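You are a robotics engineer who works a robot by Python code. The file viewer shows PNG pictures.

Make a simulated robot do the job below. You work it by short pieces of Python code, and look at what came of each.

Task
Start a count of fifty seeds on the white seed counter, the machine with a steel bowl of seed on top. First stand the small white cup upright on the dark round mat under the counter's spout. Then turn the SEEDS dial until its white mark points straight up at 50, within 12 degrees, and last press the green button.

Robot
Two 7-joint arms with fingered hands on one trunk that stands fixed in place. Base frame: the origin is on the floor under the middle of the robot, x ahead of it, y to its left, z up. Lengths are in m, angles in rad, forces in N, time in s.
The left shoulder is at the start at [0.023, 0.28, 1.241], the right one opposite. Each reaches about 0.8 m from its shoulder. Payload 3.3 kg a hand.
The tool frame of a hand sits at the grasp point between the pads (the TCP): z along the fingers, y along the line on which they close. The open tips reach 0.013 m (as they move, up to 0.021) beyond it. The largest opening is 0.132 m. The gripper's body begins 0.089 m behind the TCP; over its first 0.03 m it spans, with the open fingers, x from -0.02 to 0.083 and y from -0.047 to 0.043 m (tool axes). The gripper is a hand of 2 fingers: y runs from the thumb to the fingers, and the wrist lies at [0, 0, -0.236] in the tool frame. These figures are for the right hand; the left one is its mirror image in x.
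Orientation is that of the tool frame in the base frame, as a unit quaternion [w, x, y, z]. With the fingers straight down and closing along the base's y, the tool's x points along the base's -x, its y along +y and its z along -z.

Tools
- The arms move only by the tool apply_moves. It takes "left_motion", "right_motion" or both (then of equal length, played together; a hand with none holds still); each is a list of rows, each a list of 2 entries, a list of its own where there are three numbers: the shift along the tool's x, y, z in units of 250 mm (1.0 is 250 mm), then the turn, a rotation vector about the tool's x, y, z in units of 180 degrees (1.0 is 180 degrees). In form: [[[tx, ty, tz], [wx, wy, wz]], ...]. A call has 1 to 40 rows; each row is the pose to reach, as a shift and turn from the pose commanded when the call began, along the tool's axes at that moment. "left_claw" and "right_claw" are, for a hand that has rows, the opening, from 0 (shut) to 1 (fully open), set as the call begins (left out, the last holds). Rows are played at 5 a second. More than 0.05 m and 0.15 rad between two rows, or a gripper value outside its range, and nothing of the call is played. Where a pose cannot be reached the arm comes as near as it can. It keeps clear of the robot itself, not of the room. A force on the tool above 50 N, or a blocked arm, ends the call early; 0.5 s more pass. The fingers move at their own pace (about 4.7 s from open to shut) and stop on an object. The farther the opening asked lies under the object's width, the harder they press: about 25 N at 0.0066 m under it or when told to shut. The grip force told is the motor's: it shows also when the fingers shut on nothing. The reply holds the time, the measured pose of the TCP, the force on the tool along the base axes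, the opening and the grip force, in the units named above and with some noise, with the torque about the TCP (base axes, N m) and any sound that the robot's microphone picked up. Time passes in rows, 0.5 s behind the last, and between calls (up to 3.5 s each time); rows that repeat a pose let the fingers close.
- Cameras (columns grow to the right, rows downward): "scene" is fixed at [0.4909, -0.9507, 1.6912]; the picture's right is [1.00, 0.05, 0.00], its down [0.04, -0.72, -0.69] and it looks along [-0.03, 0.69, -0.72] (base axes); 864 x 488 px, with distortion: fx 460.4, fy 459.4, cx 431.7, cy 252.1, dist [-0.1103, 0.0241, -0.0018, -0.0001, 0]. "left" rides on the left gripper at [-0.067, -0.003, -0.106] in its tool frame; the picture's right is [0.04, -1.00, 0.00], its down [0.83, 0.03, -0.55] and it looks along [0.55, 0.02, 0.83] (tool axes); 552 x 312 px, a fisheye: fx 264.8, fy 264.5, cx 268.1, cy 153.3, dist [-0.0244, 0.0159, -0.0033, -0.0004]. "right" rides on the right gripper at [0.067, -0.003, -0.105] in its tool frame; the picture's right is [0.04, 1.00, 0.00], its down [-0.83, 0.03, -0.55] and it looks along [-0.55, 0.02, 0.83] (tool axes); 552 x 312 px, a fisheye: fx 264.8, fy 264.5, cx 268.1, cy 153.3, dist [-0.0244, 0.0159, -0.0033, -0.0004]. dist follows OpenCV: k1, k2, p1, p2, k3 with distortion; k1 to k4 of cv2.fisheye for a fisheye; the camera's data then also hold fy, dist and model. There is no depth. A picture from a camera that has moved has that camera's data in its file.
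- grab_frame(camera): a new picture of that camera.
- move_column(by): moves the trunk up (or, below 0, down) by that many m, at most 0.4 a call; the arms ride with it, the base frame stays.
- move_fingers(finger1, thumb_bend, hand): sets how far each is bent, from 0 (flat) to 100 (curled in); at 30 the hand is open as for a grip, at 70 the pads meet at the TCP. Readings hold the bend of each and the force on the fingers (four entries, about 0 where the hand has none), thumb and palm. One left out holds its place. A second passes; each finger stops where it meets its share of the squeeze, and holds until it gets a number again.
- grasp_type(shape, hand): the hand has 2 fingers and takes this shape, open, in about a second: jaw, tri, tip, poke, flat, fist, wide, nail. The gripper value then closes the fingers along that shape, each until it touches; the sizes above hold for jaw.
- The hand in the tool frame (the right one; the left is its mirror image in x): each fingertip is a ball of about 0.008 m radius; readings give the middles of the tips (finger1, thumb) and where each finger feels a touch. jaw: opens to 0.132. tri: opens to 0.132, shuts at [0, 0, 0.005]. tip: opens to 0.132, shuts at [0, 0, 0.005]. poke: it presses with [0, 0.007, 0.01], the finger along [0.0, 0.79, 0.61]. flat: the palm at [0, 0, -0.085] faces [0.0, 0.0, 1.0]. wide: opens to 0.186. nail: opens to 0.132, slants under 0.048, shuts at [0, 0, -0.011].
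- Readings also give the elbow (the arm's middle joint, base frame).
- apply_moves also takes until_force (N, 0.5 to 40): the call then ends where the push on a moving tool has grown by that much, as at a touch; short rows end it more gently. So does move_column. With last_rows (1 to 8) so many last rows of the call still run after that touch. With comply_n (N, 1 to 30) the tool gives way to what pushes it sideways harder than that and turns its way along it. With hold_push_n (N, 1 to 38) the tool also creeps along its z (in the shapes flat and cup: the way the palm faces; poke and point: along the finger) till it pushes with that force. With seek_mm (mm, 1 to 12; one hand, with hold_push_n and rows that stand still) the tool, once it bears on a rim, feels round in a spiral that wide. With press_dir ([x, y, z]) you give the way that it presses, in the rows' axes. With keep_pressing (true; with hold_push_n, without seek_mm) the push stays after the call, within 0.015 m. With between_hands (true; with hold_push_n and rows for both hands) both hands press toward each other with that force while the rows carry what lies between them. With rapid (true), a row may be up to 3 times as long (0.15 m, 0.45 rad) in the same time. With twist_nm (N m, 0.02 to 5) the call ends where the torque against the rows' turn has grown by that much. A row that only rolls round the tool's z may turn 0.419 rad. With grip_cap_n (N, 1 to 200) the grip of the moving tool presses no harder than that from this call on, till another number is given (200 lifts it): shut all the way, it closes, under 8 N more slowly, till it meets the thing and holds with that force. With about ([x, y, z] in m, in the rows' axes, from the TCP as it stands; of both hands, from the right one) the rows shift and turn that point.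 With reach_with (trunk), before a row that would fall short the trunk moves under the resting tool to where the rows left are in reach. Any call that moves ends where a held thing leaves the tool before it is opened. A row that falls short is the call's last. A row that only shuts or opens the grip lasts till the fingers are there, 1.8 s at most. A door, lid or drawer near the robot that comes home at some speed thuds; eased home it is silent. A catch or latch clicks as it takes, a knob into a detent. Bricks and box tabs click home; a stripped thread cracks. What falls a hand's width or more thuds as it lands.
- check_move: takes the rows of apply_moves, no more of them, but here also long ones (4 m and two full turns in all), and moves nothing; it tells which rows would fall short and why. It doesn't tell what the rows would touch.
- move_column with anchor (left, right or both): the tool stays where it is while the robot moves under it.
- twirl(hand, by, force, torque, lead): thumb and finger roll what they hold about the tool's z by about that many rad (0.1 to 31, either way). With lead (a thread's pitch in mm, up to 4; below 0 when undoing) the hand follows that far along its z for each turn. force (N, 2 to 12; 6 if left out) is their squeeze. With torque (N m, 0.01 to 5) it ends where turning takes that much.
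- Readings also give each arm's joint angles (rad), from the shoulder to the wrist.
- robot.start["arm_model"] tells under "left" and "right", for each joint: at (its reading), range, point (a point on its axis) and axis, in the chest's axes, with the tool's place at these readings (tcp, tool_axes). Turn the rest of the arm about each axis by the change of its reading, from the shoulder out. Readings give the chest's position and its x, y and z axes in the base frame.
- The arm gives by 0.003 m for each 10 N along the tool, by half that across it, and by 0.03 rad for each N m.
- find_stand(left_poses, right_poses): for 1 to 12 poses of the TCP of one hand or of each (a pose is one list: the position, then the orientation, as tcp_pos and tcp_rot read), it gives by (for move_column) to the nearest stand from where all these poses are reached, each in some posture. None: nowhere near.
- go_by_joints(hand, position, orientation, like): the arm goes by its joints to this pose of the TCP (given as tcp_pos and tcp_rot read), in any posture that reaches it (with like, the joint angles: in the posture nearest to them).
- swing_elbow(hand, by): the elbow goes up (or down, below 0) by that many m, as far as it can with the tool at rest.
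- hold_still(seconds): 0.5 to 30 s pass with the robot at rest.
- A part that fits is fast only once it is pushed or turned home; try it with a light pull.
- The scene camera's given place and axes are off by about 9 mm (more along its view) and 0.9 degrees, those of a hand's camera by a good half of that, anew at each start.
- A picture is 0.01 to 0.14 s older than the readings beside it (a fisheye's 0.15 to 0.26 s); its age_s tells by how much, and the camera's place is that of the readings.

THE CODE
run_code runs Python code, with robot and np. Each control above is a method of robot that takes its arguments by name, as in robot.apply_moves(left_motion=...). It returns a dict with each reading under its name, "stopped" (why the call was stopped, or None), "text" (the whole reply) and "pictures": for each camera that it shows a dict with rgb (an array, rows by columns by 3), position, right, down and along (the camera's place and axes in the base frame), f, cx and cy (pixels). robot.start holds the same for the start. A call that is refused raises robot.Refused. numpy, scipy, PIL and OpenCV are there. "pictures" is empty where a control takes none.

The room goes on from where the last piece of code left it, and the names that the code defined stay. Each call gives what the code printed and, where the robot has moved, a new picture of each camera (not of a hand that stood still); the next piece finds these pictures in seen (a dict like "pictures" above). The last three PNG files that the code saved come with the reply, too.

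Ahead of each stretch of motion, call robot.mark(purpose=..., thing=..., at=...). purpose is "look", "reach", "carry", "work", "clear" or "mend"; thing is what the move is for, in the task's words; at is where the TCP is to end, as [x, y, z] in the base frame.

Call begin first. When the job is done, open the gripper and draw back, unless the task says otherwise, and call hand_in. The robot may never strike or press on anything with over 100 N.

Request:
begin()

```text
The code runs in /workdir/runs/start0.
clock: 0.0
left_tcp_pos: [0.2795, -0.0538, 1.2727]
left_tcp_rot: [-0.001, 0.0, 1.0, 0.001]
left_contact_force: [0.0, 0.6, 0.7]
left_torque: [0.01, 0.01, 0.0]
left_width: 0.1316
left_grasp_force: 0.0
left_shape: jaw
left_bend: [30.0, 30.0]
left_finger forces: [0.1, 0.1, 0.0, 0.0, 0.1, 0.0]
left_fingertips: [[0.0001, 0.074, 0.005], [0.0002, -0.0751, 0.0052]]
left_joint angles: [2.89, -0.372, -2.182, 1.145, -0.478, 1.538, -1.044]
left_elbow: [0.1059, 0.1512, 1.492]
right_tcp_pos: [0.2804, -0.4165, 1.0978]
right_tcp_rot: [-0.001, 0.0, 1.0, 0.001]
right_contact_force: [-0.4, -0.4, 0.6]
right_torque: [0.01, 0.03, 0.02]
right_width: 0.1318
right_grasp_force: 0.1
right_shape: jaw
right_bend: [30.0, 30.0]
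right_finger forces: [0.0, 0.0, 0.0, 0.1, 0.0, 0.1]
right_fingertips: [[0.0001, 0.0741, 0.005], [-0.0002, -0.0744, 0.0056]]
right_joint angles: [-0.117, 2.32, 0.29, 2.178, -1.161, 0.642, 0.911]
right_elbow: [0.0768, -0.4863, 1.4387]
trunk travel left (down, up): [-0.522, 0.239]
chest position: [0.0059, -0.0028, 1.2399]
chest axes: [[0.9998, -0.0002, -0.0175], [0.0002, 1.0, 0.0023], [0.0175, -0.0024, 0.9998]]
at 0 s; pictures: scene, right, left
```

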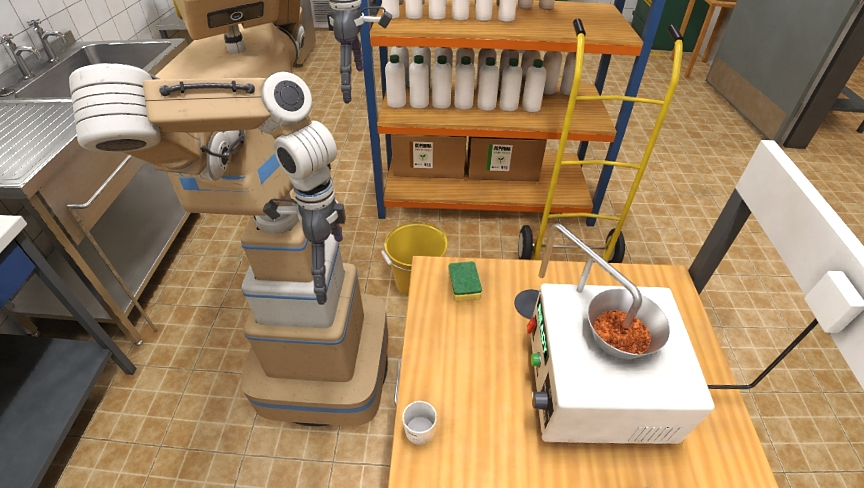

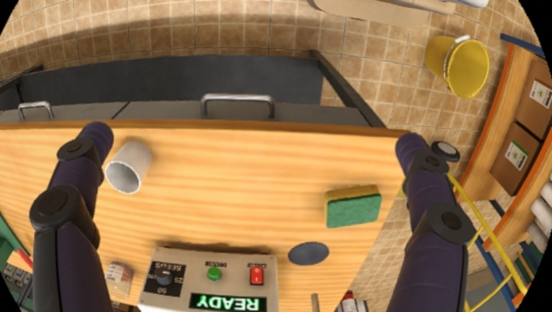

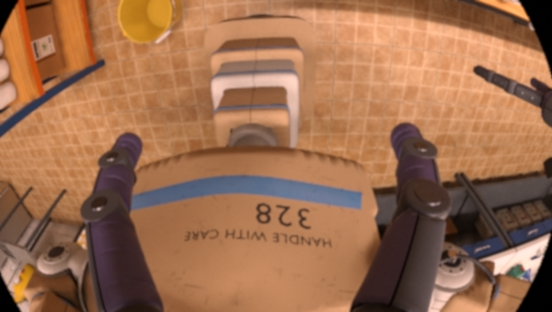

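```python
import numpy as np, cv2
from PIL import Image
S=robot.start
print(S.keys())
for k,v in S['pictures'].items():
    print(k,{a:(b if a!='rgb' else b.shape) for a,b in v.items()})
print(S['arm_model'])
def up(img,box,s,name):
    x0,y0,x1,y1=box
    Image.fromarray(img[y0:y1,x0:x1]).resize(((x1-x0)*s,(y1-y0)*s),Image.BICUBIC).save(name)
up(S['pictures']['scene']['rgb'],(380,200,740,488),4,'a.png')
up(S['pictures']['right']['rgb'],(80,110,400,312),4,'b.png')
```

```text
dict_keys(['stopped', 'text', 'clock', 'left_tcp_pos', 'left_tcp_rot', 'left_contact_force', 'left_torque', 'left_width', 'left_grasp_force', 'left_shape', 'left_bend', 'left_finger forces', 'left_fingertips', 'left_joint angles', 'left_elbow', 'right_tcp_pos', 'right_tcp_rot', 'right_contact_force', 'right_torque', 'right_width', 'right_grasp_force', 'right_shape', 'right_bend', 'right_finger forces', 'right_fingertips', 'right_joint angles', 'right_elbow', 'trunk travel left (down, up)', 'chest position', 'chest axes', 'pictures', 'arm_model'])
scene {'position': array([ 0.4909, -0.9507,  1.6912]), 'right': array([0.9987, 0.0501, 0.    ]), 'down': array([ 0.0363, -0.7227, -0.6903]), 'along': array([-0.0346,  0.6894, -0.7236]), 'f': 460.4, 'cx': 431.7, 'cy': 252.1, 'fy': 459.4, 'dist': array([-1.103e-01,  2.410e-02, -1.800e-03, -1.000e-04,  0.000e+00]), 'model': 'radial', 'age_s': 0.044, 'rgb': (488, 864, 3)}
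right {'position': array([ 0.2146, -0.419 ,  1.2016]), 'right': array([-3.890e-02,  9.993e-01,  2.000e-04]), 'down': array([0.8332, 0.0323, 0.552 ]), 'along': array([ 0.5516,  0.0216, -0.8338]), 'f': 264.8, 'cx': 268.1, 'cy': 153.3, 'fy': 264.5, 'dist': array([-0.0244,  0.0159, -0.0033, -0.0004]), 'model': 'fisheye', 'age_s': 0.169, 'rgb': (312, 552, 3)}
left {'position': array([ 0.3448, -0.0565,  1.3777]), 'right': array([-0.0407, -0.9991,  0.    ]), 'down': array([-0.8319,  0.0338,  0.5539]), 'along': array([-0.5535,  0.0225, -0.8326]), 'f': 264.8, 'cx': 268.1, 'cy': 153.3, 'fy': 264.5, 'dist': array([-0.0244,  0.0159, -0.0033, -0.0004]), 'model': 'fisheye', 'age_s': 0.181, 'rgb': (312, 552, 3)}
{'left': {'at': [2.88974, -0.37228, -2.18201, 1.14424, -0.47892, 1.53851, -1.04301], 'range': [[-1.15192, 2.96706], [-0.40143, 2.56563], [-2.56563, 2.56563], [0.03491, 2.51327], [-1.46608, 1.46608], [-2.00713, 2.00713], [-3.00197, 3.00197]], 'point': [[0.0172, 0.2171, 0.0004], [0.0172, 0.2831, 0.0002], [0.0373, 0.2515, 0.0792], [0.0979, 0.1562, 0.2512], [0.204, -0.0115, 0.2763], [0.2651, -0.0472, 0.2752], [0.2661, -0.0473, 0.2202]], 'axis': [[0.0, -1.0, 0.0023], [-0.969, 0.0006, 0.247], [-0.23, 0.3617, -0.9035], [0.8451, 0.5345, -0.0012], [-0.0098, 0.0133, -0.9999], [0.5037, 0.8639, 0.0065], [-0.0181, 0.003, 0.9998]], 'slides': [False, False, False, False, False, False, False], 'tcp': [0.2694, -0.0479, 0.0389], 'tool_axes': [[-0.9998, 0.0002, -0.0181], [0.0002, 1.0, -0.003], [0.0181, -0.003, -0.9998]]}, 'right': {'at': [-0.11764, 2.31937, 0.29025, 2.17887, -1.16082, 0.64176, 0.91193], 'range': [[-1.15192, 2.96706], [-0.40143, 2.56563], [-2.56563, 2.56563], [0.03491, 2.51327], [-1.46608, 1.46608], [-2.00713, 2.00713], [-3.00197, 3.00197]], 'point': [[0.0172, -0.2112, 0.0014], [0.0172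, -0.2773, 0.0016], [0.024, -0.3412, 0.0608], [0.0676, -0.4847, 0.2017], [0.235, -0.3841, 0.1582], [0.2695, -0.4103, 0.1022], [0.2706, -0.4104, 0.0472]], 'axis': [[0.0, -1.0, 0.0023], [-0.9933, 0.0003, 0.1152], [0.0784, -0.7311, 0.6778], [-0.2034, 0.6539, 0.7288], [0.6219, -0.4886, 0.612], [0.6125, 0.7904, 0.0087], [0.0186, -0.0034, -0.9998]], 'slides': [False, False, False, False, False, False, False], 'tcp': [0.2739, -0.4111, -0.1341], 'tool_axes': [[-0.9998, 0.0004, -0.0186], [0.0004, 1.0, -0.0034], [0.0186, -0.0034, -0.9998]]}}
at 0 s; pictures: a.png, b.png
```

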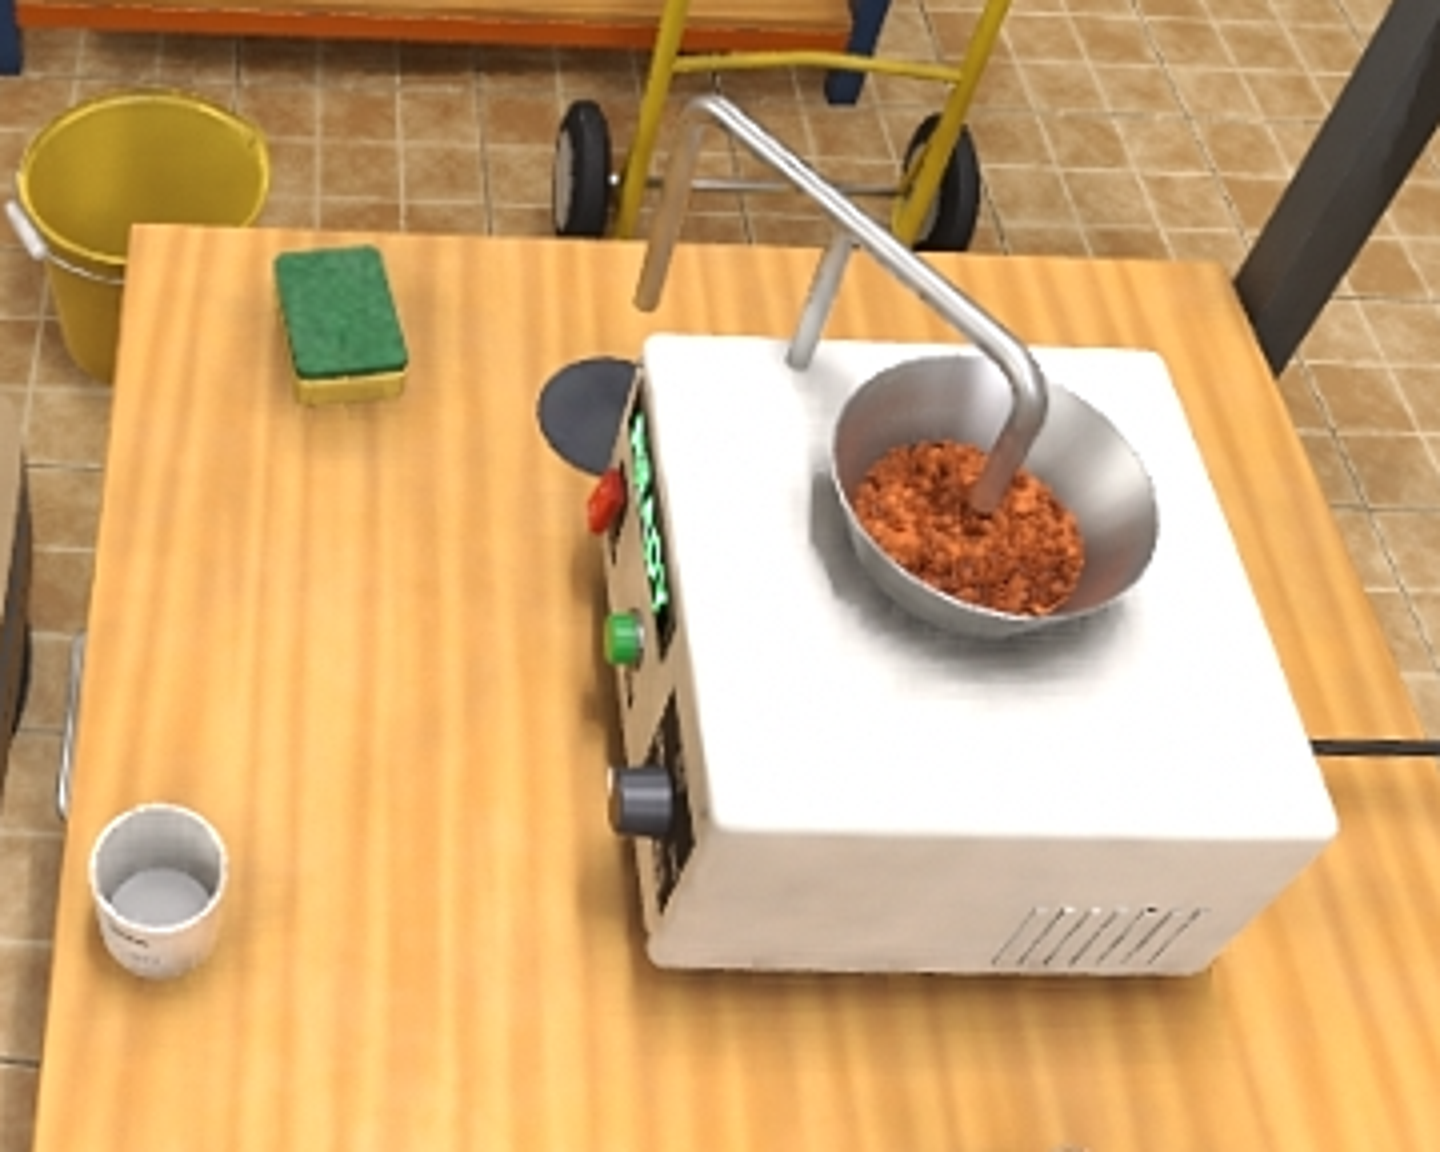

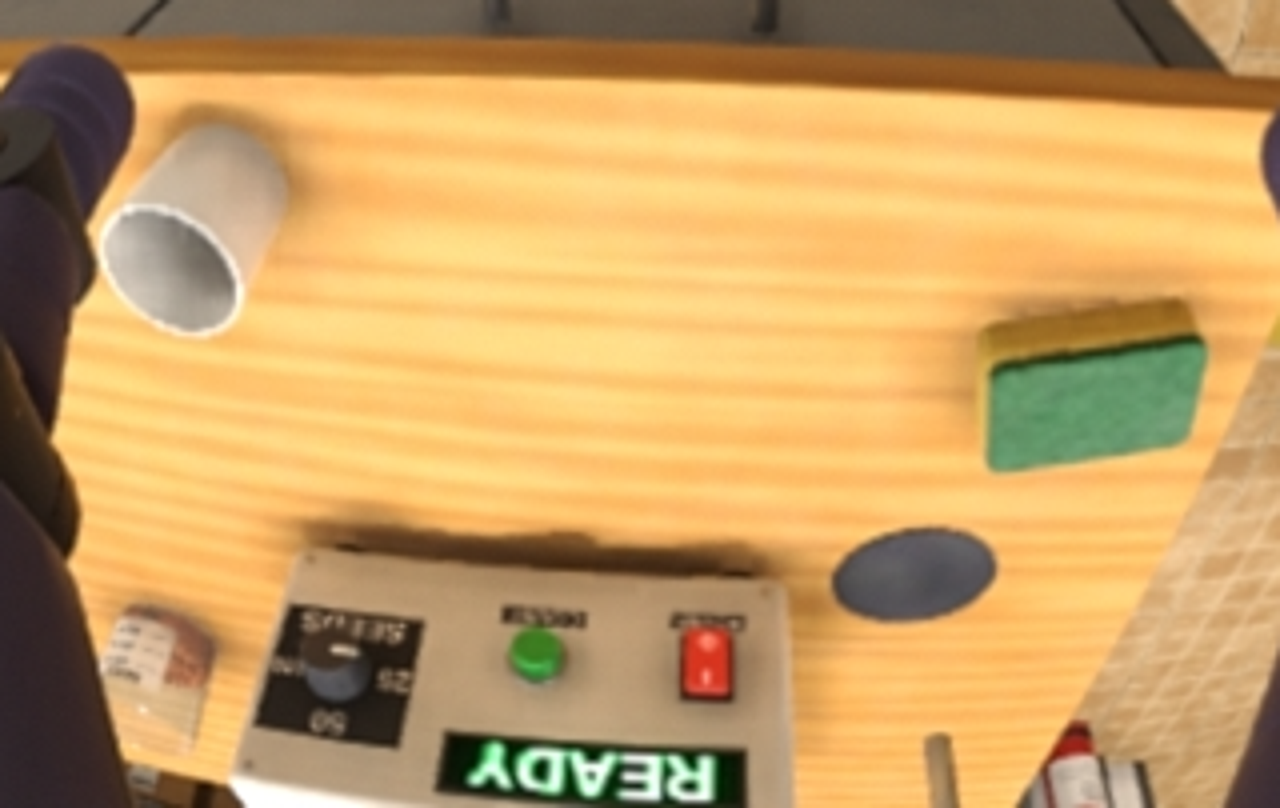

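```python
from scipy.spatial.transform import Rotation as Rot
def Kof(c): return np.array([[c['f'],0,c['cx']],[0,c['fy'],c['cy']],[0,0,1.]])
def Rof(c):
    R=np.stack([c['right'],c['down'],c['along']],1).astype(float)
    u,s,vt=np.linalg.svd(R); return u@vt
def ray(c,uv):
    p=np.array(uv,float).reshape(1,1,2)
    if c['model']=='fisheye': n=cv2.fisheye.undistortPoints(p,Kof(c),np.array(c['dist'],float))
    else: n=cv2.undistortPointsIter(p,Kof(c),np.array(c['dist'],float),None,None,(3,100,1e-9))
    d=Rof(c)@np.array([n[0,0,0],n[0,0,1],1.]); return np.array(c['position'],float),d/np.linalg.norm(d)
def proj(c,P):
    P=np.atleast_2d(np.array(P,float)); q=((P-c['position'])@Rof(c)).reshape(-1,1,3)
    if c['model']=='fisheye': uv,_=cv2.fisheye.projectPoints(q,np.zeros(3),np.zeros(3),Kof(c),np.array(c['dist'],float))
    else: uv,_=cv2.projectPoints(q,np.zeros(3),np.zeros(3),Kof(c),np.array(c['dist'],float))
    return uv.reshape(-1,2)
def tri(obs):
    A=np.zeros((3,3));b=np.zeros(3);rs=[]
    for c,uv in obs:
        o,d=ray(c,uv);M=np.eye(3)-np.outer(d,d);A+=M;b+=M@o;rs.append((o,M))
    P=np.linalg.solve(A,b);return P,[round(float(np.linalg.norm(M@(P-o))),4) for o,M in rs]
def onz(c,uv,z):
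    o,d=ray(c,uv);return o+d*(z-o[2])/d[2]
np.set_printoptions(precision=4,suppress=True)
sc0=S['pictures']['scene'];r0=S['pictures']['right']
fs=lambda x,y:(380+(x+.5)/4-.5,200+(y+.5)/4-.5)
fr=lambda x,y:(80+(x+.5)/4-.5,110+(y+.5)/4-.5)
F={'green':((611,640),(537,652)),'cuprim':((159,868),(173,270)),'mat':((603,415),(914,574)),'spout':((646,305),(937,738)),
'dial':((615,802),(335,660)),'sp1':((298,377),(990,368)),'sp2':((408,367),(990,472)),'sp3':((377,247),(1190,440)),'sp4':((275,254),(1207,338)),
'boxbr':((650,965),(302,548)),'boxtr':((712,830),(233,778)),'red':((598,500),(707,660))}
for k,(a,b) in F.items(): print(k,*tri([(sc0,fs(*a)),(r0,fr(*b))]))
up(r0['rgb'][::-1,::-1],(552-290,0,552-130,80),8,'a.png')
up(r0['rgb'],(330,90,480,240),6,'b.png')
up(sc0['rgb'],(500,280,590,450),7,'c.png')
```

```text
green [ 0.6556 -0.5049  0.9463] [0.0015, 0.0015]
cuprim [ 0.4491 -0.6228  0.931 ] [0.0051, 0.0051]
mat [ 0.6804 -0.3174  0.8753] [0.0026, 0.0026]
spout [ 0.6882 -0.3151  0.9705] [0.0045, 0.0045]
dial [ 0.645  -0.5979  0.9699] [0.0012, 0.0012]
sp1 [ 0.5094 -0.3119  0.892 ] [0.0022, 0.0022]
sp2 [ 0.5707 -0.3019  0.8949] [0.004, 0.004]
sp3 [ 0.5544 -0.2084  0.893 ] [0.0052, 0.0052]
sp4 [ 0.4942 -0.2176  0.8905] [0.0031, 0.0031]
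boxbr [ 0.6677 -0.641   0.894 ] [0.0019, 0.0019]
boxtr [ 0.6668 -0.6405  1.0337] [0.0001, 0.0001]
red [ 0.6568 -0.4249  0.9445] [0.0016, 0.0016]
at 0 s; pictures: a.png, b.png, c.png
```

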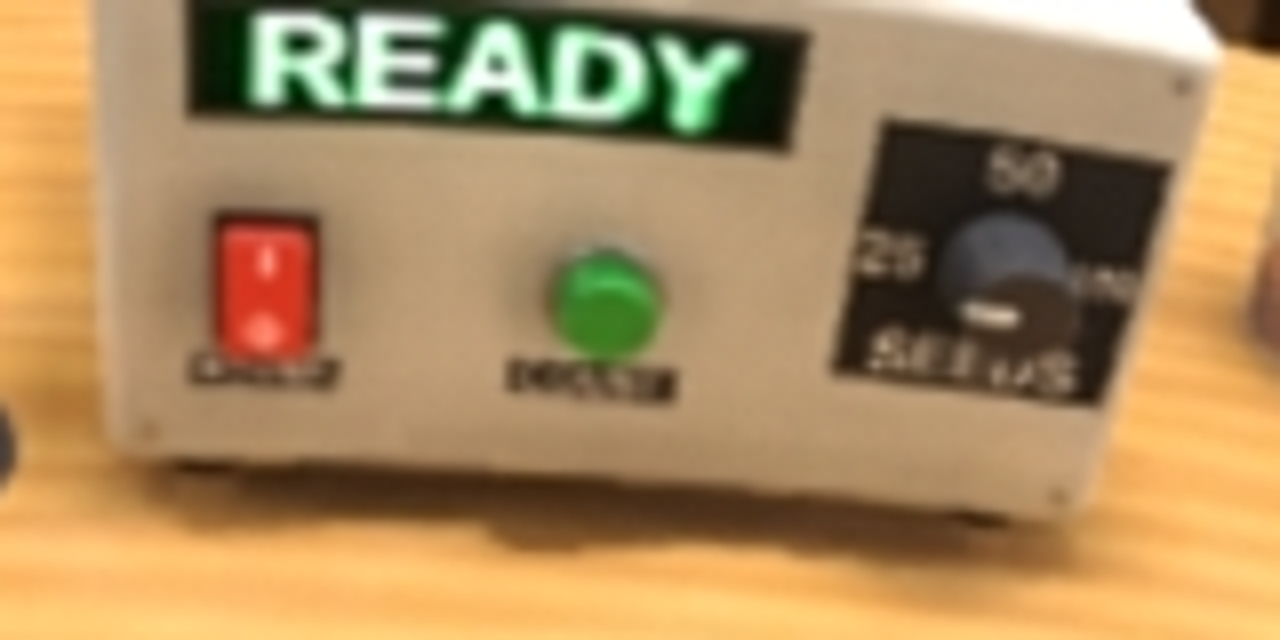

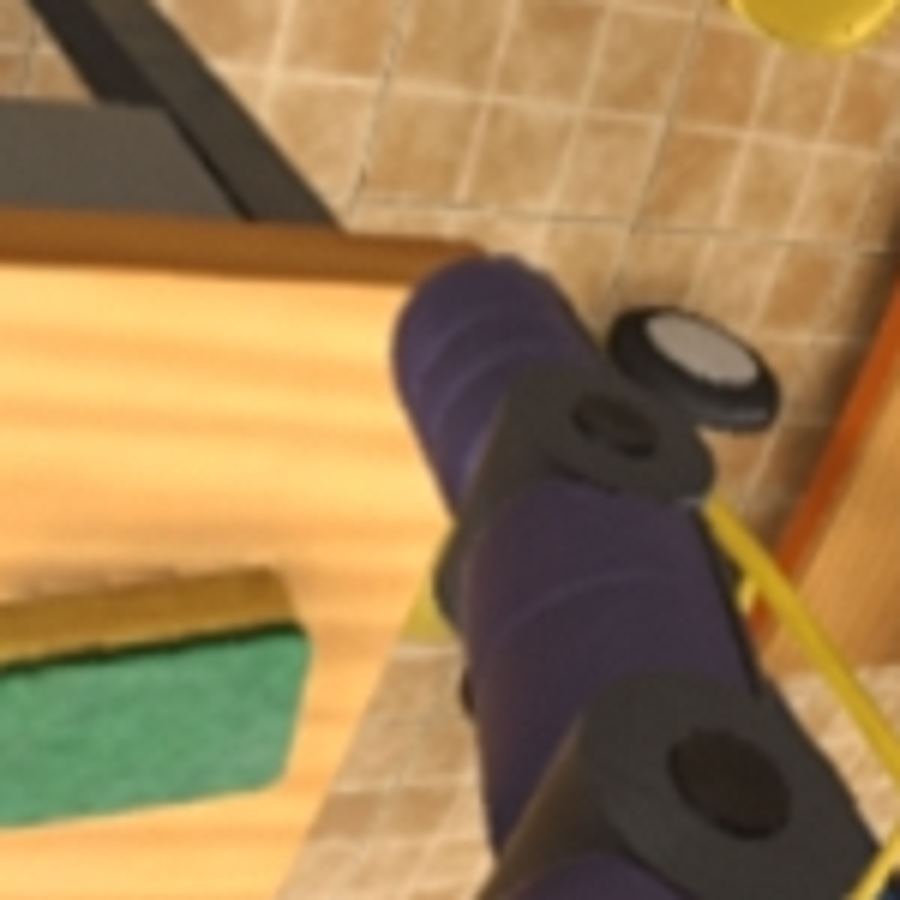

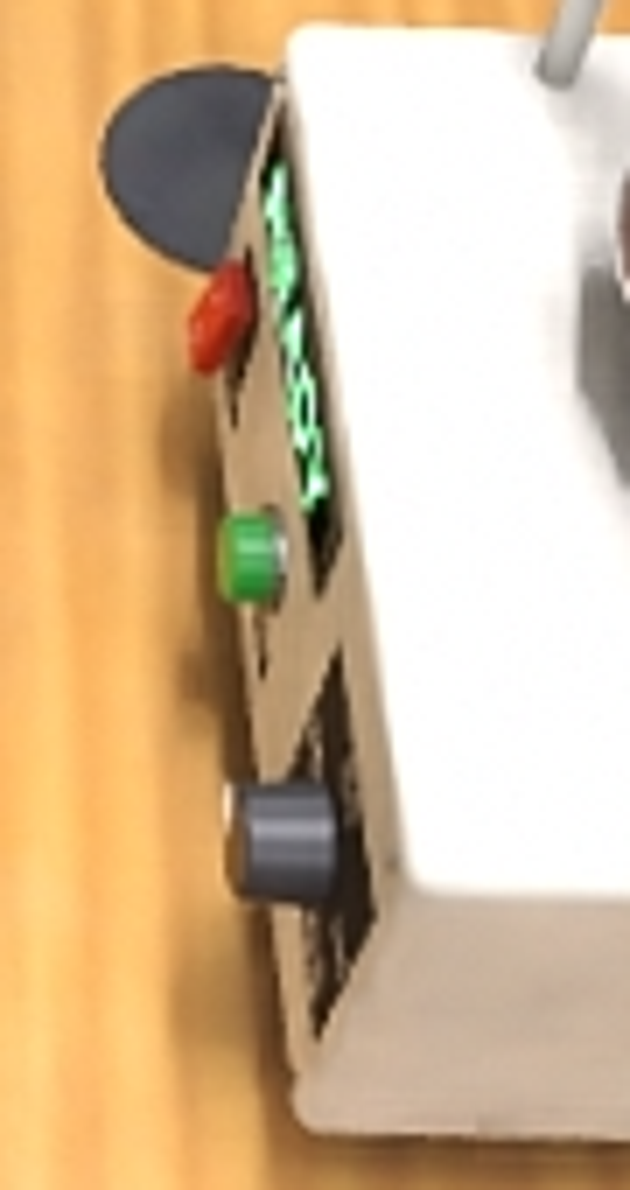

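```python
AM=S['arm_model']['right']
def fk(q,chest=None,axes=None,full=False):
    chest=np.array(S['chest position'] if chest is None else chest); A=np.array(S['chest axes'] if axes is None else axes).T
    R=np.eye(3);t=np.zeros(3);pts=[]
    for i in range(7):
        a=np.array(AM['axis'][i]);a=a/np.linalg.norm(a);p=np.array(AM['point'][i])
        pts.append(chest+A@(R@p+t))
        Ri=Rot.from_rotvec(a*(q[i]-AM['at'][i])).as_matrix()
        t=t+R@(p-Ri@p);R=R@Ri
    P=chest+A@(R@np.array(AM['tcp'])+t);RR=A@R@np.array(AM['tool_axes']).T
    return (P,RR,pts) if full else (P,RR)
print(fk(S['right_joint angles'],full=True))
def q2R(q): return Rot.from_quat([q[1],q[2],q[3],q[0]]).as_matrix()
def R2q(R):
    q=Rot.from_matrix(R).as_quat();return [float(q[3]),float(q[0]),float(q[1]),float(q[2])]
def ori(yaw,pitch,roll):
    # yaw about Z, pitch below the horizontal, roll about tool z (0: camera on top; + clockwise seen from behind)
    y,p,r=np.radians([yaw,pitch,roll])
    z=np.array([np.cos(p)*np.cos(y),np.cos(p)*np.sin(y),-np.sin(p)]);yy=np.array([np.sin(y),-np.cos(y),0]);x=np.cross(yy,z)
    return np.stack([x,yy,z],1)@Rot.from_rotvec([0,0,r]).as_matrix()
def pose(P,R): return [float(v) for v in P]+R2q(R)
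for roll in (0,180):
  for pit in (30,45,60):
    L=[pose((0.449,-0.623,0.91),ori(-30,pit,roll)),pose((0.682,-0.317,0.91),ori(0,pit,roll))]
    print(roll,pit,robot.find_stand(right_poses=L)['text'] if isinstance(robot.find_stand(right_poses=L),dict) else robot.find_stand(right_poses=L))
L=[pose((0.655,-0.598,0.97),ori(0,0,r)) for r in(-90,-45,0,45,90)]+[pose((0.65,-0.505,0.946),ori(0,15,0))]
print(robot.find_stand(right_poses=L))
```

```text
(array([ 0.2775, -0.4138,  1.1004]), array([[-0.9999,  0.0004,  0.0018],
       [ 0.0005,  1.    , -0.0015],
       [-0.0018, -0.0016, -0.9999]]), [array([ 0.0231, -0.214 ,  1.2405]), array([ 0.0231, -0.2801,  1.2406]), array([ 0.0309, -0.3441,  1.2995]), array([ 0.0768, -0.4879,  1.4394]), array([ 0.2436, -0.3873,  1.3934]), array([ 0.2771, -0.4135,  1.3367]), array([ 0.2773, -0.4135,  1.2817])])
0 30 by: -0.2
0 45 by: -0.2
0 60 by: -0.2
180 30 by: -0.2
180 45 by: -0.2
180 60 by: -0.2
{'stopped': None, 'text': 'by: -0.3', 'by': -0.3, 'pictures': {}}
at 0 s; pictures: scene
```

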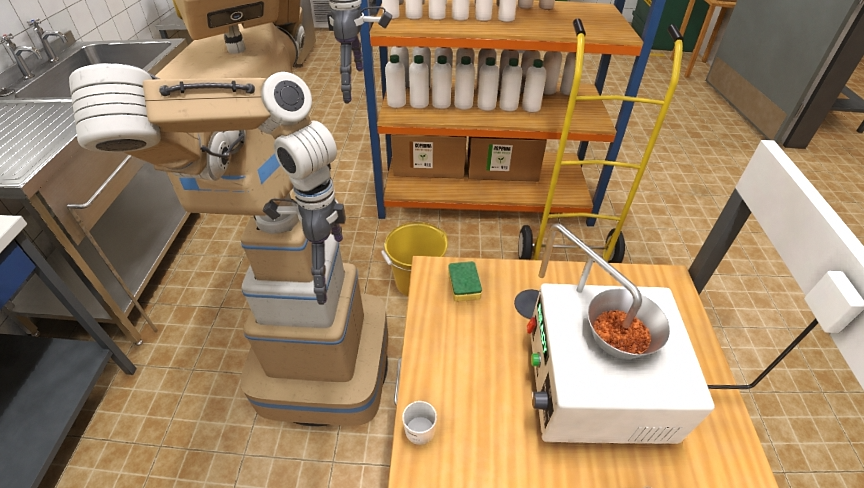

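```python
from scipy.optimize import least_squares
lo,hi=np.array(AM['range']).T
def ik(P,R,q0,dz=0,w=0.003):
    ch=np.array(S['chest position'])+[0,0,dz]
    def f(q):
        p,r=fk(q,ch)
        return np.r_[(p-P),0.3*Rot.from_matrix(r@R.T).as_rotvec(),w*(q-q0)]
    s=least_squares(f,np.clip(q0,lo+1e-3,hi-1e-3),bounds=(lo,hi))
    return s.x,np.linalg.norm(s.fun[:6]),fk(s.x,ch,full=True)[2][3]
q0=np.array(S['right_joint angles'])
rng=np.random.default_rng(0)
for name,P,R in [('cup',(0.449,-0.623,0.91),ori(-25,35,0)),('cup180',(0.449,-0.623,0.91),ori(-25,45,180)),('mat',(0.682,-0.317,0.91),ori(0,35,0)),('dial',(0.655,-0.598,0.97),ori(0,0,0))]:
    print(name)
    out=[]
    for k in range(14):
        q,e,el=ik(np.array(P),R,q0 if k==0 else rng.uniform(lo,hi),-0.25,0.001)
        if e<0.002: out.append((el[2],k,q,el))
    for o in sorted(out,key=lambda x:-x[0]): print('  ',o[1],np.round(o[2],2),np.round(o[3],2))
```

```text
cup
   3 [ 2.9   0.48  2.43  1.93  0.21 -0.18 -1.98] [ 0.11 -0.43  1.23]
   11 [-0.15  2.56 -0.62  1.93  0.05 -0.18 -2.05] [ 0.09 -0.45  1.22]
   0 [-0.04  2.41 -0.5   1.93 -0.17 -0.18 -2.15] [ 0.06 -0.48  1.2 ]
   10 [ 1.96  0.07  1.45  1.8   1.47 -0.57 -1.45] [ 0.29 -0.33  1.1 ]
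   2 [ 0.53  1.62 -0.09  1.85 -1.19 -0.43 -2.59] [ 0.04 -0.57  1.01]
   7 [ 1.17  1.58 -0.68  1.84 -1.24 -0.45 -2.61] [ 0.05 -0.57  1.  ]
   9 [ 1.28  1.58 -0.79  1.84 -1.24 -0.45 -2.61] [ 0.05 -0.57  1.  ]
   8 [ 2.06  1.58 -1.56  1.84 -1.24 -0.45 -2.61] [ 0.05 -0.57  1.  ]
   6 [-0.69  1.57  1.19  1.84 -1.25 -0.45 -2.61] [ 0.05 -0.57  1.  ]
cup180
   13 [ 2.93  0.52  2.57  1.78 -0.02  0.12  1.17] [ 0.1  -0.44  1.22]
   1 [ 2.09  0.09  1.52  1.64  1.35 -0.26  1.81] [ 0.27 -0.33  1.13]
   0 [ 0.01  2.07  0.01  1.73 -0.87 -0.03  0.77] [ 0.05 -0.54  1.13]
   4 [ 2.    0.1   1.4   1.61  1.47 -0.34  1.85] [ 0.28 -0.34  1.11]
   5 [-0.12  1.85  0.41  1.68 -1.17 -0.16  0.63] [ 0.06 -0.56  1.08]
   6 [ 2.92  1.34 -2.57  1.66 -1.24 -0.2   0.6 ] [ 0.07 -0.56  1.07]
   12 [ 2.05  1.42 -1.46  1.61 -1.47 -0.34  0.51] [ 0.09 -0.56  1.02]
   9 [ 1.04  0.33  0.85  1.77 -0.48 -2.01 -1.73] [ 0.26 -0.39  0.87]
mat
   7 [ 2.05 -0.4   2.02  1.27  0.82 -0.26 -0.88] [ 0.28 -0.19  1.1 ]
   0 [-1.08  2.57  1.08  1.29 -0.74 -0.2  -2.41] [ 0.26 -0.42  1.1 ]
   12 [ 1.96  0.61 -1.85  1.27 -0.84 -0.27 -2.52] [ 0.26 -0.42  1.08]
   6 [ 1.51  0.58 -0.91  1.17 -1.12 -0.7  -3.  ] [ 0.28 -0.42  0.99]
   5 [ 1.33  0.45 -0.47  1.16 -1.17 -0.96  3.  ] [ 0.29 -0.4   0.95]
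   11 [ 1.11 -0.08  0.1   1.31  0.62 -1.41  0.86] [ 0.29 -0.26  0.88]
   4 [ 1.09  0.12  0.13  1.31 -0.66 -1.4   2.08] [ 0.29 -0.32  0.88]
   1 [ 1.07 -0.03  0.1   1.36  0.28 -1.44  1.19] [ 0.29 -0.27  0.87]
   9 [ 1.06 -0.01  0.11  1.37  0.14 -1.44  1.32] [ 0.29 -0.28  0.87]
   8 [ 1.06  0.04  0.13  1.36 -0.24 -1.44  1.67] [ 0.29 -0.3   0.87]
dial
   2 [ 2.06  0.61  2.57  0.9   0.91 -0.53 -1.78] [ 0.24 -0.46  1.07]
   0 [-1.1   2.57 -0.66  0.9   0.91 -0.6  -1.7 ] [ 0.24 -0.45  1.07]
   7 [-1.1   2.57 -0.66  0.9   0.91 -0.6  -1.7 ] [ 0.24 -0.45  1.07]
   3 [ 2.01  1.08 -2.55  1.05  0.45  0.02 -2.68] [ 0.17 -0.53  1.03]
   13 [ 1.92  1.13 -2.32  1.07  0.35  0.06 -2.81] [ 0.16 -0.53  1.02]
   8 [ 1.59  0.15  1.64  1.09  0.04 -1.25 -0.11] [ 0.31 -0.35  0.99]
   6 [ 1.32  1.19 -1.21  1.09 -0.07  0.11  3.  ] [ 0.15 -0.54  0.96]
   11 [ 1.32  1.19 -1.21  1.09 -0.07  0.11  3.  ] [ 0.15 -0.54  0.96]
   4 [ 1.32  1.19 -1.21  1.09 -0.07  0.11  3.  ] [ 0.15 -0.54  0.96]
   10 [ 1.04  1.09 -0.62  1.07 -0.32  0.07  2.71] [ 0.16 -0.53  0.93]
   12 [ 1.18  0.38  1.12  0.91 -0.88 -0.86  1.23] [ 0.27 -0.41  0.9 ]
   5 [ 1.    0.61  0.57  0.91 -0.88 -0.43  1.78] [ 0.23 -0.46  0.88]
at 0 s; pictures: none, as the robot has not moved
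```

```python
def avg(cam,n=6):
    fr_=[robot.grab_frame(camera=cam)['pictures'][cam] for _ in range(n)]
    c=dict(fr_[-1]);c['rgb']=np.mean([f['rgb'].astype(float) for f in fr_],0).round().astype(np.uint8)
    for k in('position','right','down','along'): c[k]=np.mean([f[k] for f in fr_],0)
    return c
g=robot.grab_frame(camera='right');print(g['text'])
sc0=avg('scene',3);r0=avg('right',3)
print(robot.grab_frame(camera='right')['text'])
print(r0['position'],r0['along'])
up(sc0['rgb'],(390,390,450,450),14,'a.png')
up(r0['rgb'],(95,130,165,200),12,'b.png')
up(sc0['rgb'],(200,100,400,320),4,'c.png')
```

```text
taken
taken
[ 0.2146 -0.419   1.2016] [ 0.5516  0.0216 -0.8338]
at 0 s; pictures: a.png, b.png, c.png
```

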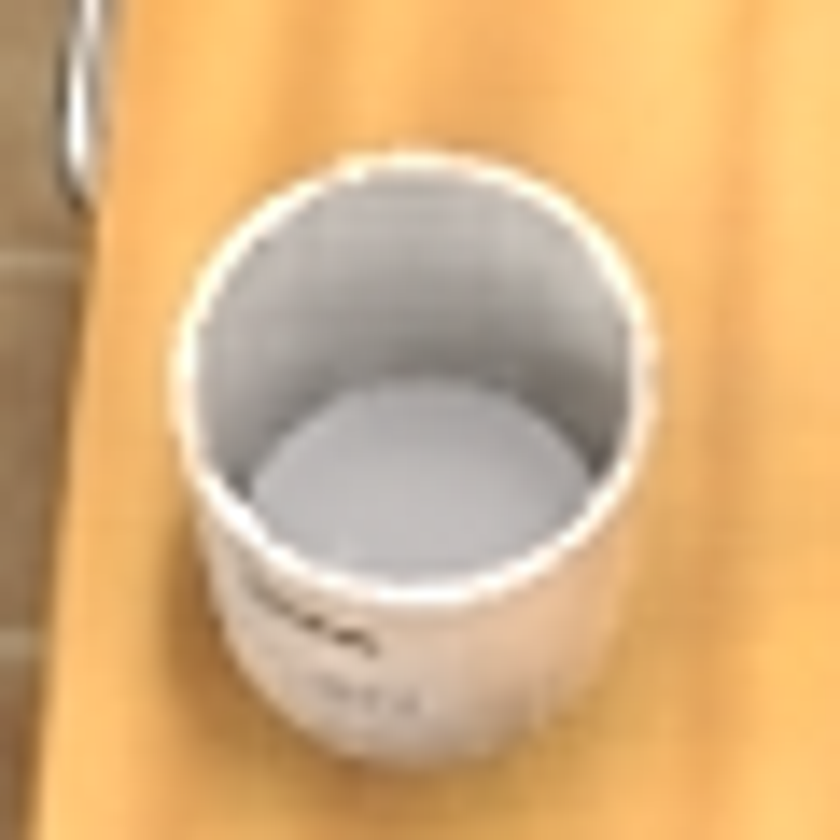

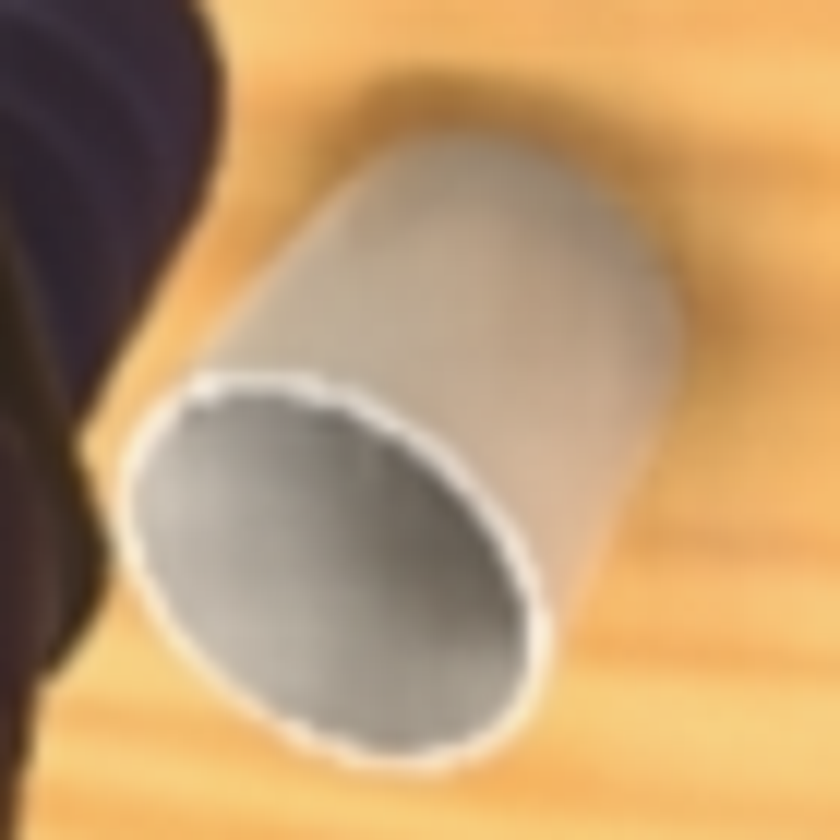

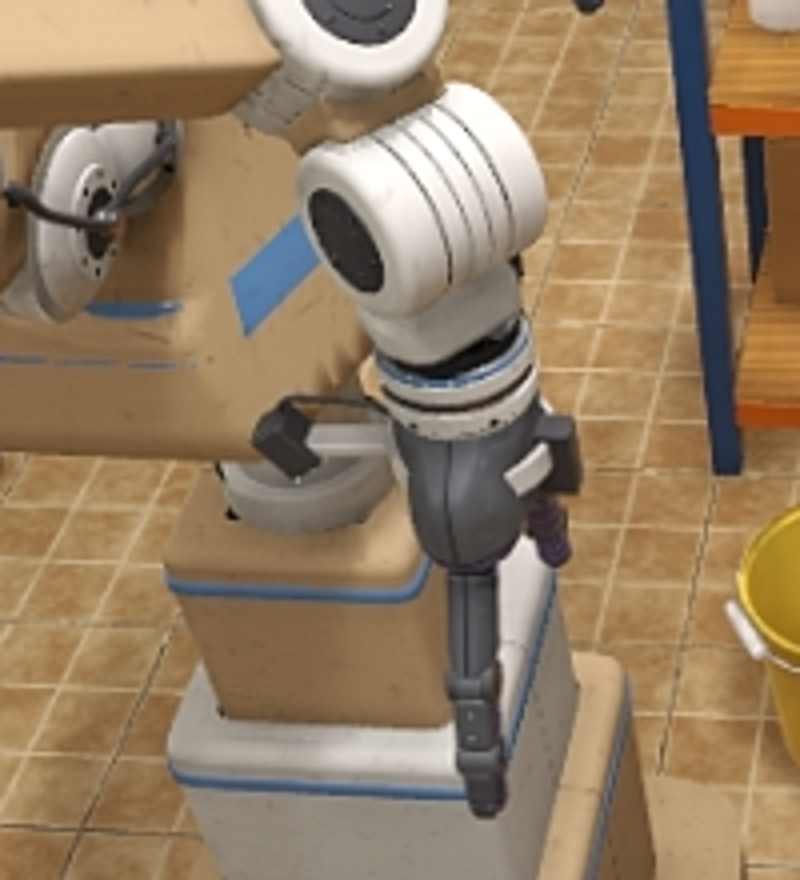

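```python
def cp(box,s): return lambda x,y:(box[0]+(x+.5)/s-.5,box[1]+(y+.5)/s-.5)
def corr(c,d):
    # d: shift (camera axes) and turn (camera axes)
    R=Rof(c);R2=R@Rot.from_rotvec(d[3:]).as_matrix();o=dict(c)
    o['position']=np.array(c['position'])+R@d[:3];o['right'],o['down'],o['along']=R2.T;return o
a=cp((390,390),14);b=cp((95,130),12)
rimS=[a(*p) for p in[(410,157),(648,370),(420,595),(182,375),(250,220),(580,215),(585,530),(245,525)]]
botS=[a(*p) for p in[(420,768),(290,720),(560,712),(225,620)]]
rimR=[b(*p) for p in[(260,378),(125,510),(400,762),(540,640),(430,455),(215,675),(160,420),(500,725)]]
botR=[b(*p) for p in[(470,130),(600,185),(685,320),(400,150)]]
for z in(0.92,0.93,0.94):
    for c,pts in((sc0,rimS),(r0,rimR)):
        P=np.array([onz(c,p,z)[:2] for p in pts]);s=least_squares(lambda v:np.linalg.norm(P-v[:2],axis=1)-v[2],[*P.mean(0),0.03]);print(z,s.x,np.abs(s.fun).max())
for z in(0.86,0.87,0.88):
    for c,pts in((sc0,botS),(r0,botR)):
        P=np.array([onz(c,p,z)[:2] for p in pts]);s=least_squares(lambda v:np.linalg.norm(P-v[:2],axis=1)-0.028,[0.449,-0.62]);print('bot',z,s.x,np.abs(s.fun).max())
for p in [(712,830),(1335,835),(1160,353),(645,337)]: print(onz(sc0,fs(*p),1.034))
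for p in [(133,226),(35,1150),(1225,263)]: print(onz(sc0,fs(*p),0.87))
print(onz(r0,(240,128),.87),onz(r0,(150,127.5),.87),onz(r0,(390,136.5),.87))
Rr=q2R(S['right_tcp_rot'])
tips=[np.array(S['right_tcp_pos'])+Rr@np.array(t) for t in S['right_fingertips']]
print(proj(sc0,tips),proj(r0,tips))
Rl=q2R(S['left_tcp_rot'])
print(proj(sc0,[np.array(S['left_tcp_pos'])+Rl@np.array(t) for t in S['left_fingertips']]))
```

```text
0.92 [ 0.4523 -0.6134  0.0292] 0.00039095613793993164
0.92 [ 0.4551 -0.636   0.0311] 0.0007180914561697241
0.93 [ 0.4528 -0.6178  0.0288] 0.00038588668594299186
0.93 [ 0.4465 -0.6283  0.03  ] 0.0006925910497047709
0.94 [ 0.4533 -0.6222  0.0284] 0.0003808172339151185
0.94 [ 0.438  -0.6206  0.0289] 0.0006670906431758723
bot 0.86 [ 0.4522 -0.6132] 0.0005098965376312894
bot 0.86 [ 0.452  -0.6329] 0.00038599436124765046
bot 0.87 [ 0.4528 -0.6169] 0.0006003471948047984
bot 0.87 [ 0.4459 -0.6273] 0.0005527780841288292
bot 0.88 [ 0.4534 -0.6205] 0.0006869493313538776
bot 0.88 [ 0.4398 -0.6216] 0.0007919274015561993
[ 0.6667 -0.6407  1.034 ]
[ 0.9132 -0.6392  1.034 ]
[ 0.9131 -0.3961  1.034 ]
[ 0.6667 -0.3964  1.034 ]
[ 0.4064 -0.1842  0.87  ]
[ 0.4061 -0.7227  0.87  ]
[ 1.0833 -0.1832  0.87  ]
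[ 0.3923 -0.452   0.87  ] [ 0.3939 -0.5914  0.87  ] [ 0.3952 -0.2218  0.87  ]
[[335.816  233.8182]
 [318.9824 296.3346]] [[405.6476 148.1566]
 [127.9536 138.6007]]
[[357.0851  60.9498]
 [344.1292  93.2973]]
at 0 s; pictures: none, as the robot has not moved
```

```python
def rel(P0,R0,P,R):
    return [[float(v) for v in R0.T@(np.array(P)-P0)/0.25],[float(v) for v in Rot.from_matrix(R0.T@R).as_rotvec()/np.pi]]
P0=np.array([0.28,-0.4165,1.098]);R0=ori(0,90,180)
print(Rot.from_matrix(R0.T@q2R(S['right_tcp_rot'])).as_rotvec())
def plan(r_cup,r_d):
    Rg=ori(-25,50,r_cup);G=np.array([0.448,-0.62,0.91]);Rm=ori(8,50,r_cup)
    return [(G-0.1*Rg[:,2],Rg),(G,Rg),(G+[0,0,0.03],Rg),((0.54,-0.45,0.94),ori(-5,50,r_cup)),((0.60,-0.33,0.93),Rm),((0.682,-0.317,0.92),Rm),((0.60,-0.33,0.98),Rm),
     ((0.58,-0.47,0.98),ori(0,25,(r_cup+r_d)/2)),((0.58,-0.598,0.97),ori(0,0,r_d)),((0.656,-0.598,0.97),ori(0,0,r_d)),((0.656,-0.598,0.97),ori(0,0,r_d+45)),((0.656,-0.598,0.97),ori(0,0,r_d+95)),
     ((0.61,-0.598,0.97),ori(0,0,r_d+90)),((0.61,-0.505,0.95),ori(0,10,r_d+90)),((0.655,-0.505,0.946),ori(0,10,r_d+90))]
for dz in(0.15,0.2,0.25):
  for rc,rd in((180,225),(180,45),(0,10)):
    W=plan(rc,rd)
    try: print(dz,rc,rd,robot.check_move(right_motion=[rel(P0,R0,np.array(p)+[0,0,dz],r) for p,r in W])['text'])
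    except robot.Refused as e: print('ref',e)
```

```text
[-0.002  0.002  0.   ]
0.15 180 225 right hand would fall short: row 6, 7, 10, 11, 12, 13 (row 6: joint 1, 2 at its end (1 is at the shoulder); short by 0.033 m and 0.0 rad; another posture of the arm reaches the last pose; with reach_with the robot looks for a place from which the rows are in reach)
right fingertips at the last pose, as now bent (base frame): [[0.668, -0.556, 1.148], [0.65, -0.451, 1.045]]
0.15 180 45 right hand would fall short: row 6, 7, 10, 11, 12, 13 (row 6: joint 1, 2 at its end (1 is at the shoulder); short by 0.033 m and 0.0 rad; another posture of the arm reaches the last pose; with reach_with the robot looks for a place from which the rows are in reach)
right fingertips at the last pose, as now bent (base frame): [[0.65, -0.451, 1.045], [0.668, -0.556, 1.148]]
0.15 0 10 right hand would fall short: row 5, 6, 7, 8, 10, 11, 12, 13 (row 5: joint 2, 5 at its end (1 is at the shoulder); short by 0.109 m and 4.869 rad; another posture of the arm reaches the last pose; with reach_with the robot looks for a place from which the rows are in reach)
right fingertips at the last pose, as now bent (base frame): [[0.646, -0.491, 1.025], [0.671, -0.517, 1.168]]
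0.2 180 225 right hand would fall short: row 6, 7, 10, 11, 12 (row 6: joint 1, 2 at its end (1 is at the shoulder); short by 0.034 m and 0.0 rad; another posture of the arm reaches the last pose; with reach_with the robot looks for a place from which the rows are in reach)
right fingertips at the last pose, as now bent (base frame): [[0.668, -0.556, 1.198], [0.65, -0.451, 1.095]]
0.2 180 45 right hand would fall short: row 6, 7, 10, 11, 12 (row 6: joint 1, 2 at its end (1 is at the shoulder); short by 0.034 m and 0.0 rad; another posture of the arm reaches the last pose; with reach_with the robot looks for a place from which the rows are in reach)
right fingertips at the last pose, as now bent (base frame): [[0.65, -0.451, 1.095], [0.668, -0.556, 1.198]]
0.2 0 10 right hand would fall short: row 5, 6, 7, 8, 10, 11, 12 (row 5: joint 2, 5 at its end (1 is at the shoulder); short by 0.112 m and 4.992 rad; another posture of the arm reaches the last pose; with reach_with the robot looks for a place from which the rows are in reach)
right fingertips at the last pose, as now bent (base frame): [[0.646, -0.491, 1.075], [0.671, -0.517, 1.218]]
0.25 180 225 right hand would fall short: row 6, 7 (row 6: joint 1, 2 at its end (1 is at the shoulder); short by 0.05 m and 0.0 rad; another posture of the arm reaches the last pose; with reach_with the robot looks for a place from which the rows are in reach)
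right fingertips at the last pose, as now bent (base frame): [[0.668, -0.556, 1.248], [0.65, -0.451, 1.145]]
0.25 180 45 right hand would fall short: row 6, 7 (row 6: joint 1, 2 at its end (1 is at the shoulder); short by 0.05 m and 0.0 rad; another posture of the arm reaches the last pose; with reach_with the robot looks for a place from which the rows are in reach)
right fingertips at the last pose, as now bent (base frame): [[0.65, -0.451, 1.145], [0.668, -0.556, 1.248]]
0.25 0 10 right hand would fall short: row 5, 6, 7, 8 (row 5: joint 2, 5 at its end (1 is at the shoulder); short by 0.115 m and 5.131 rad; another posture of the arm reaches the last pose; with reach_with the robot looks for a place from which the rows are in reach)
right fingertips at the last pose, as now bent (base frame): [[0.646, -0.491, 1.125], [0.671, -0.517, 1.268]]
at 0 s; pictures: scene
```

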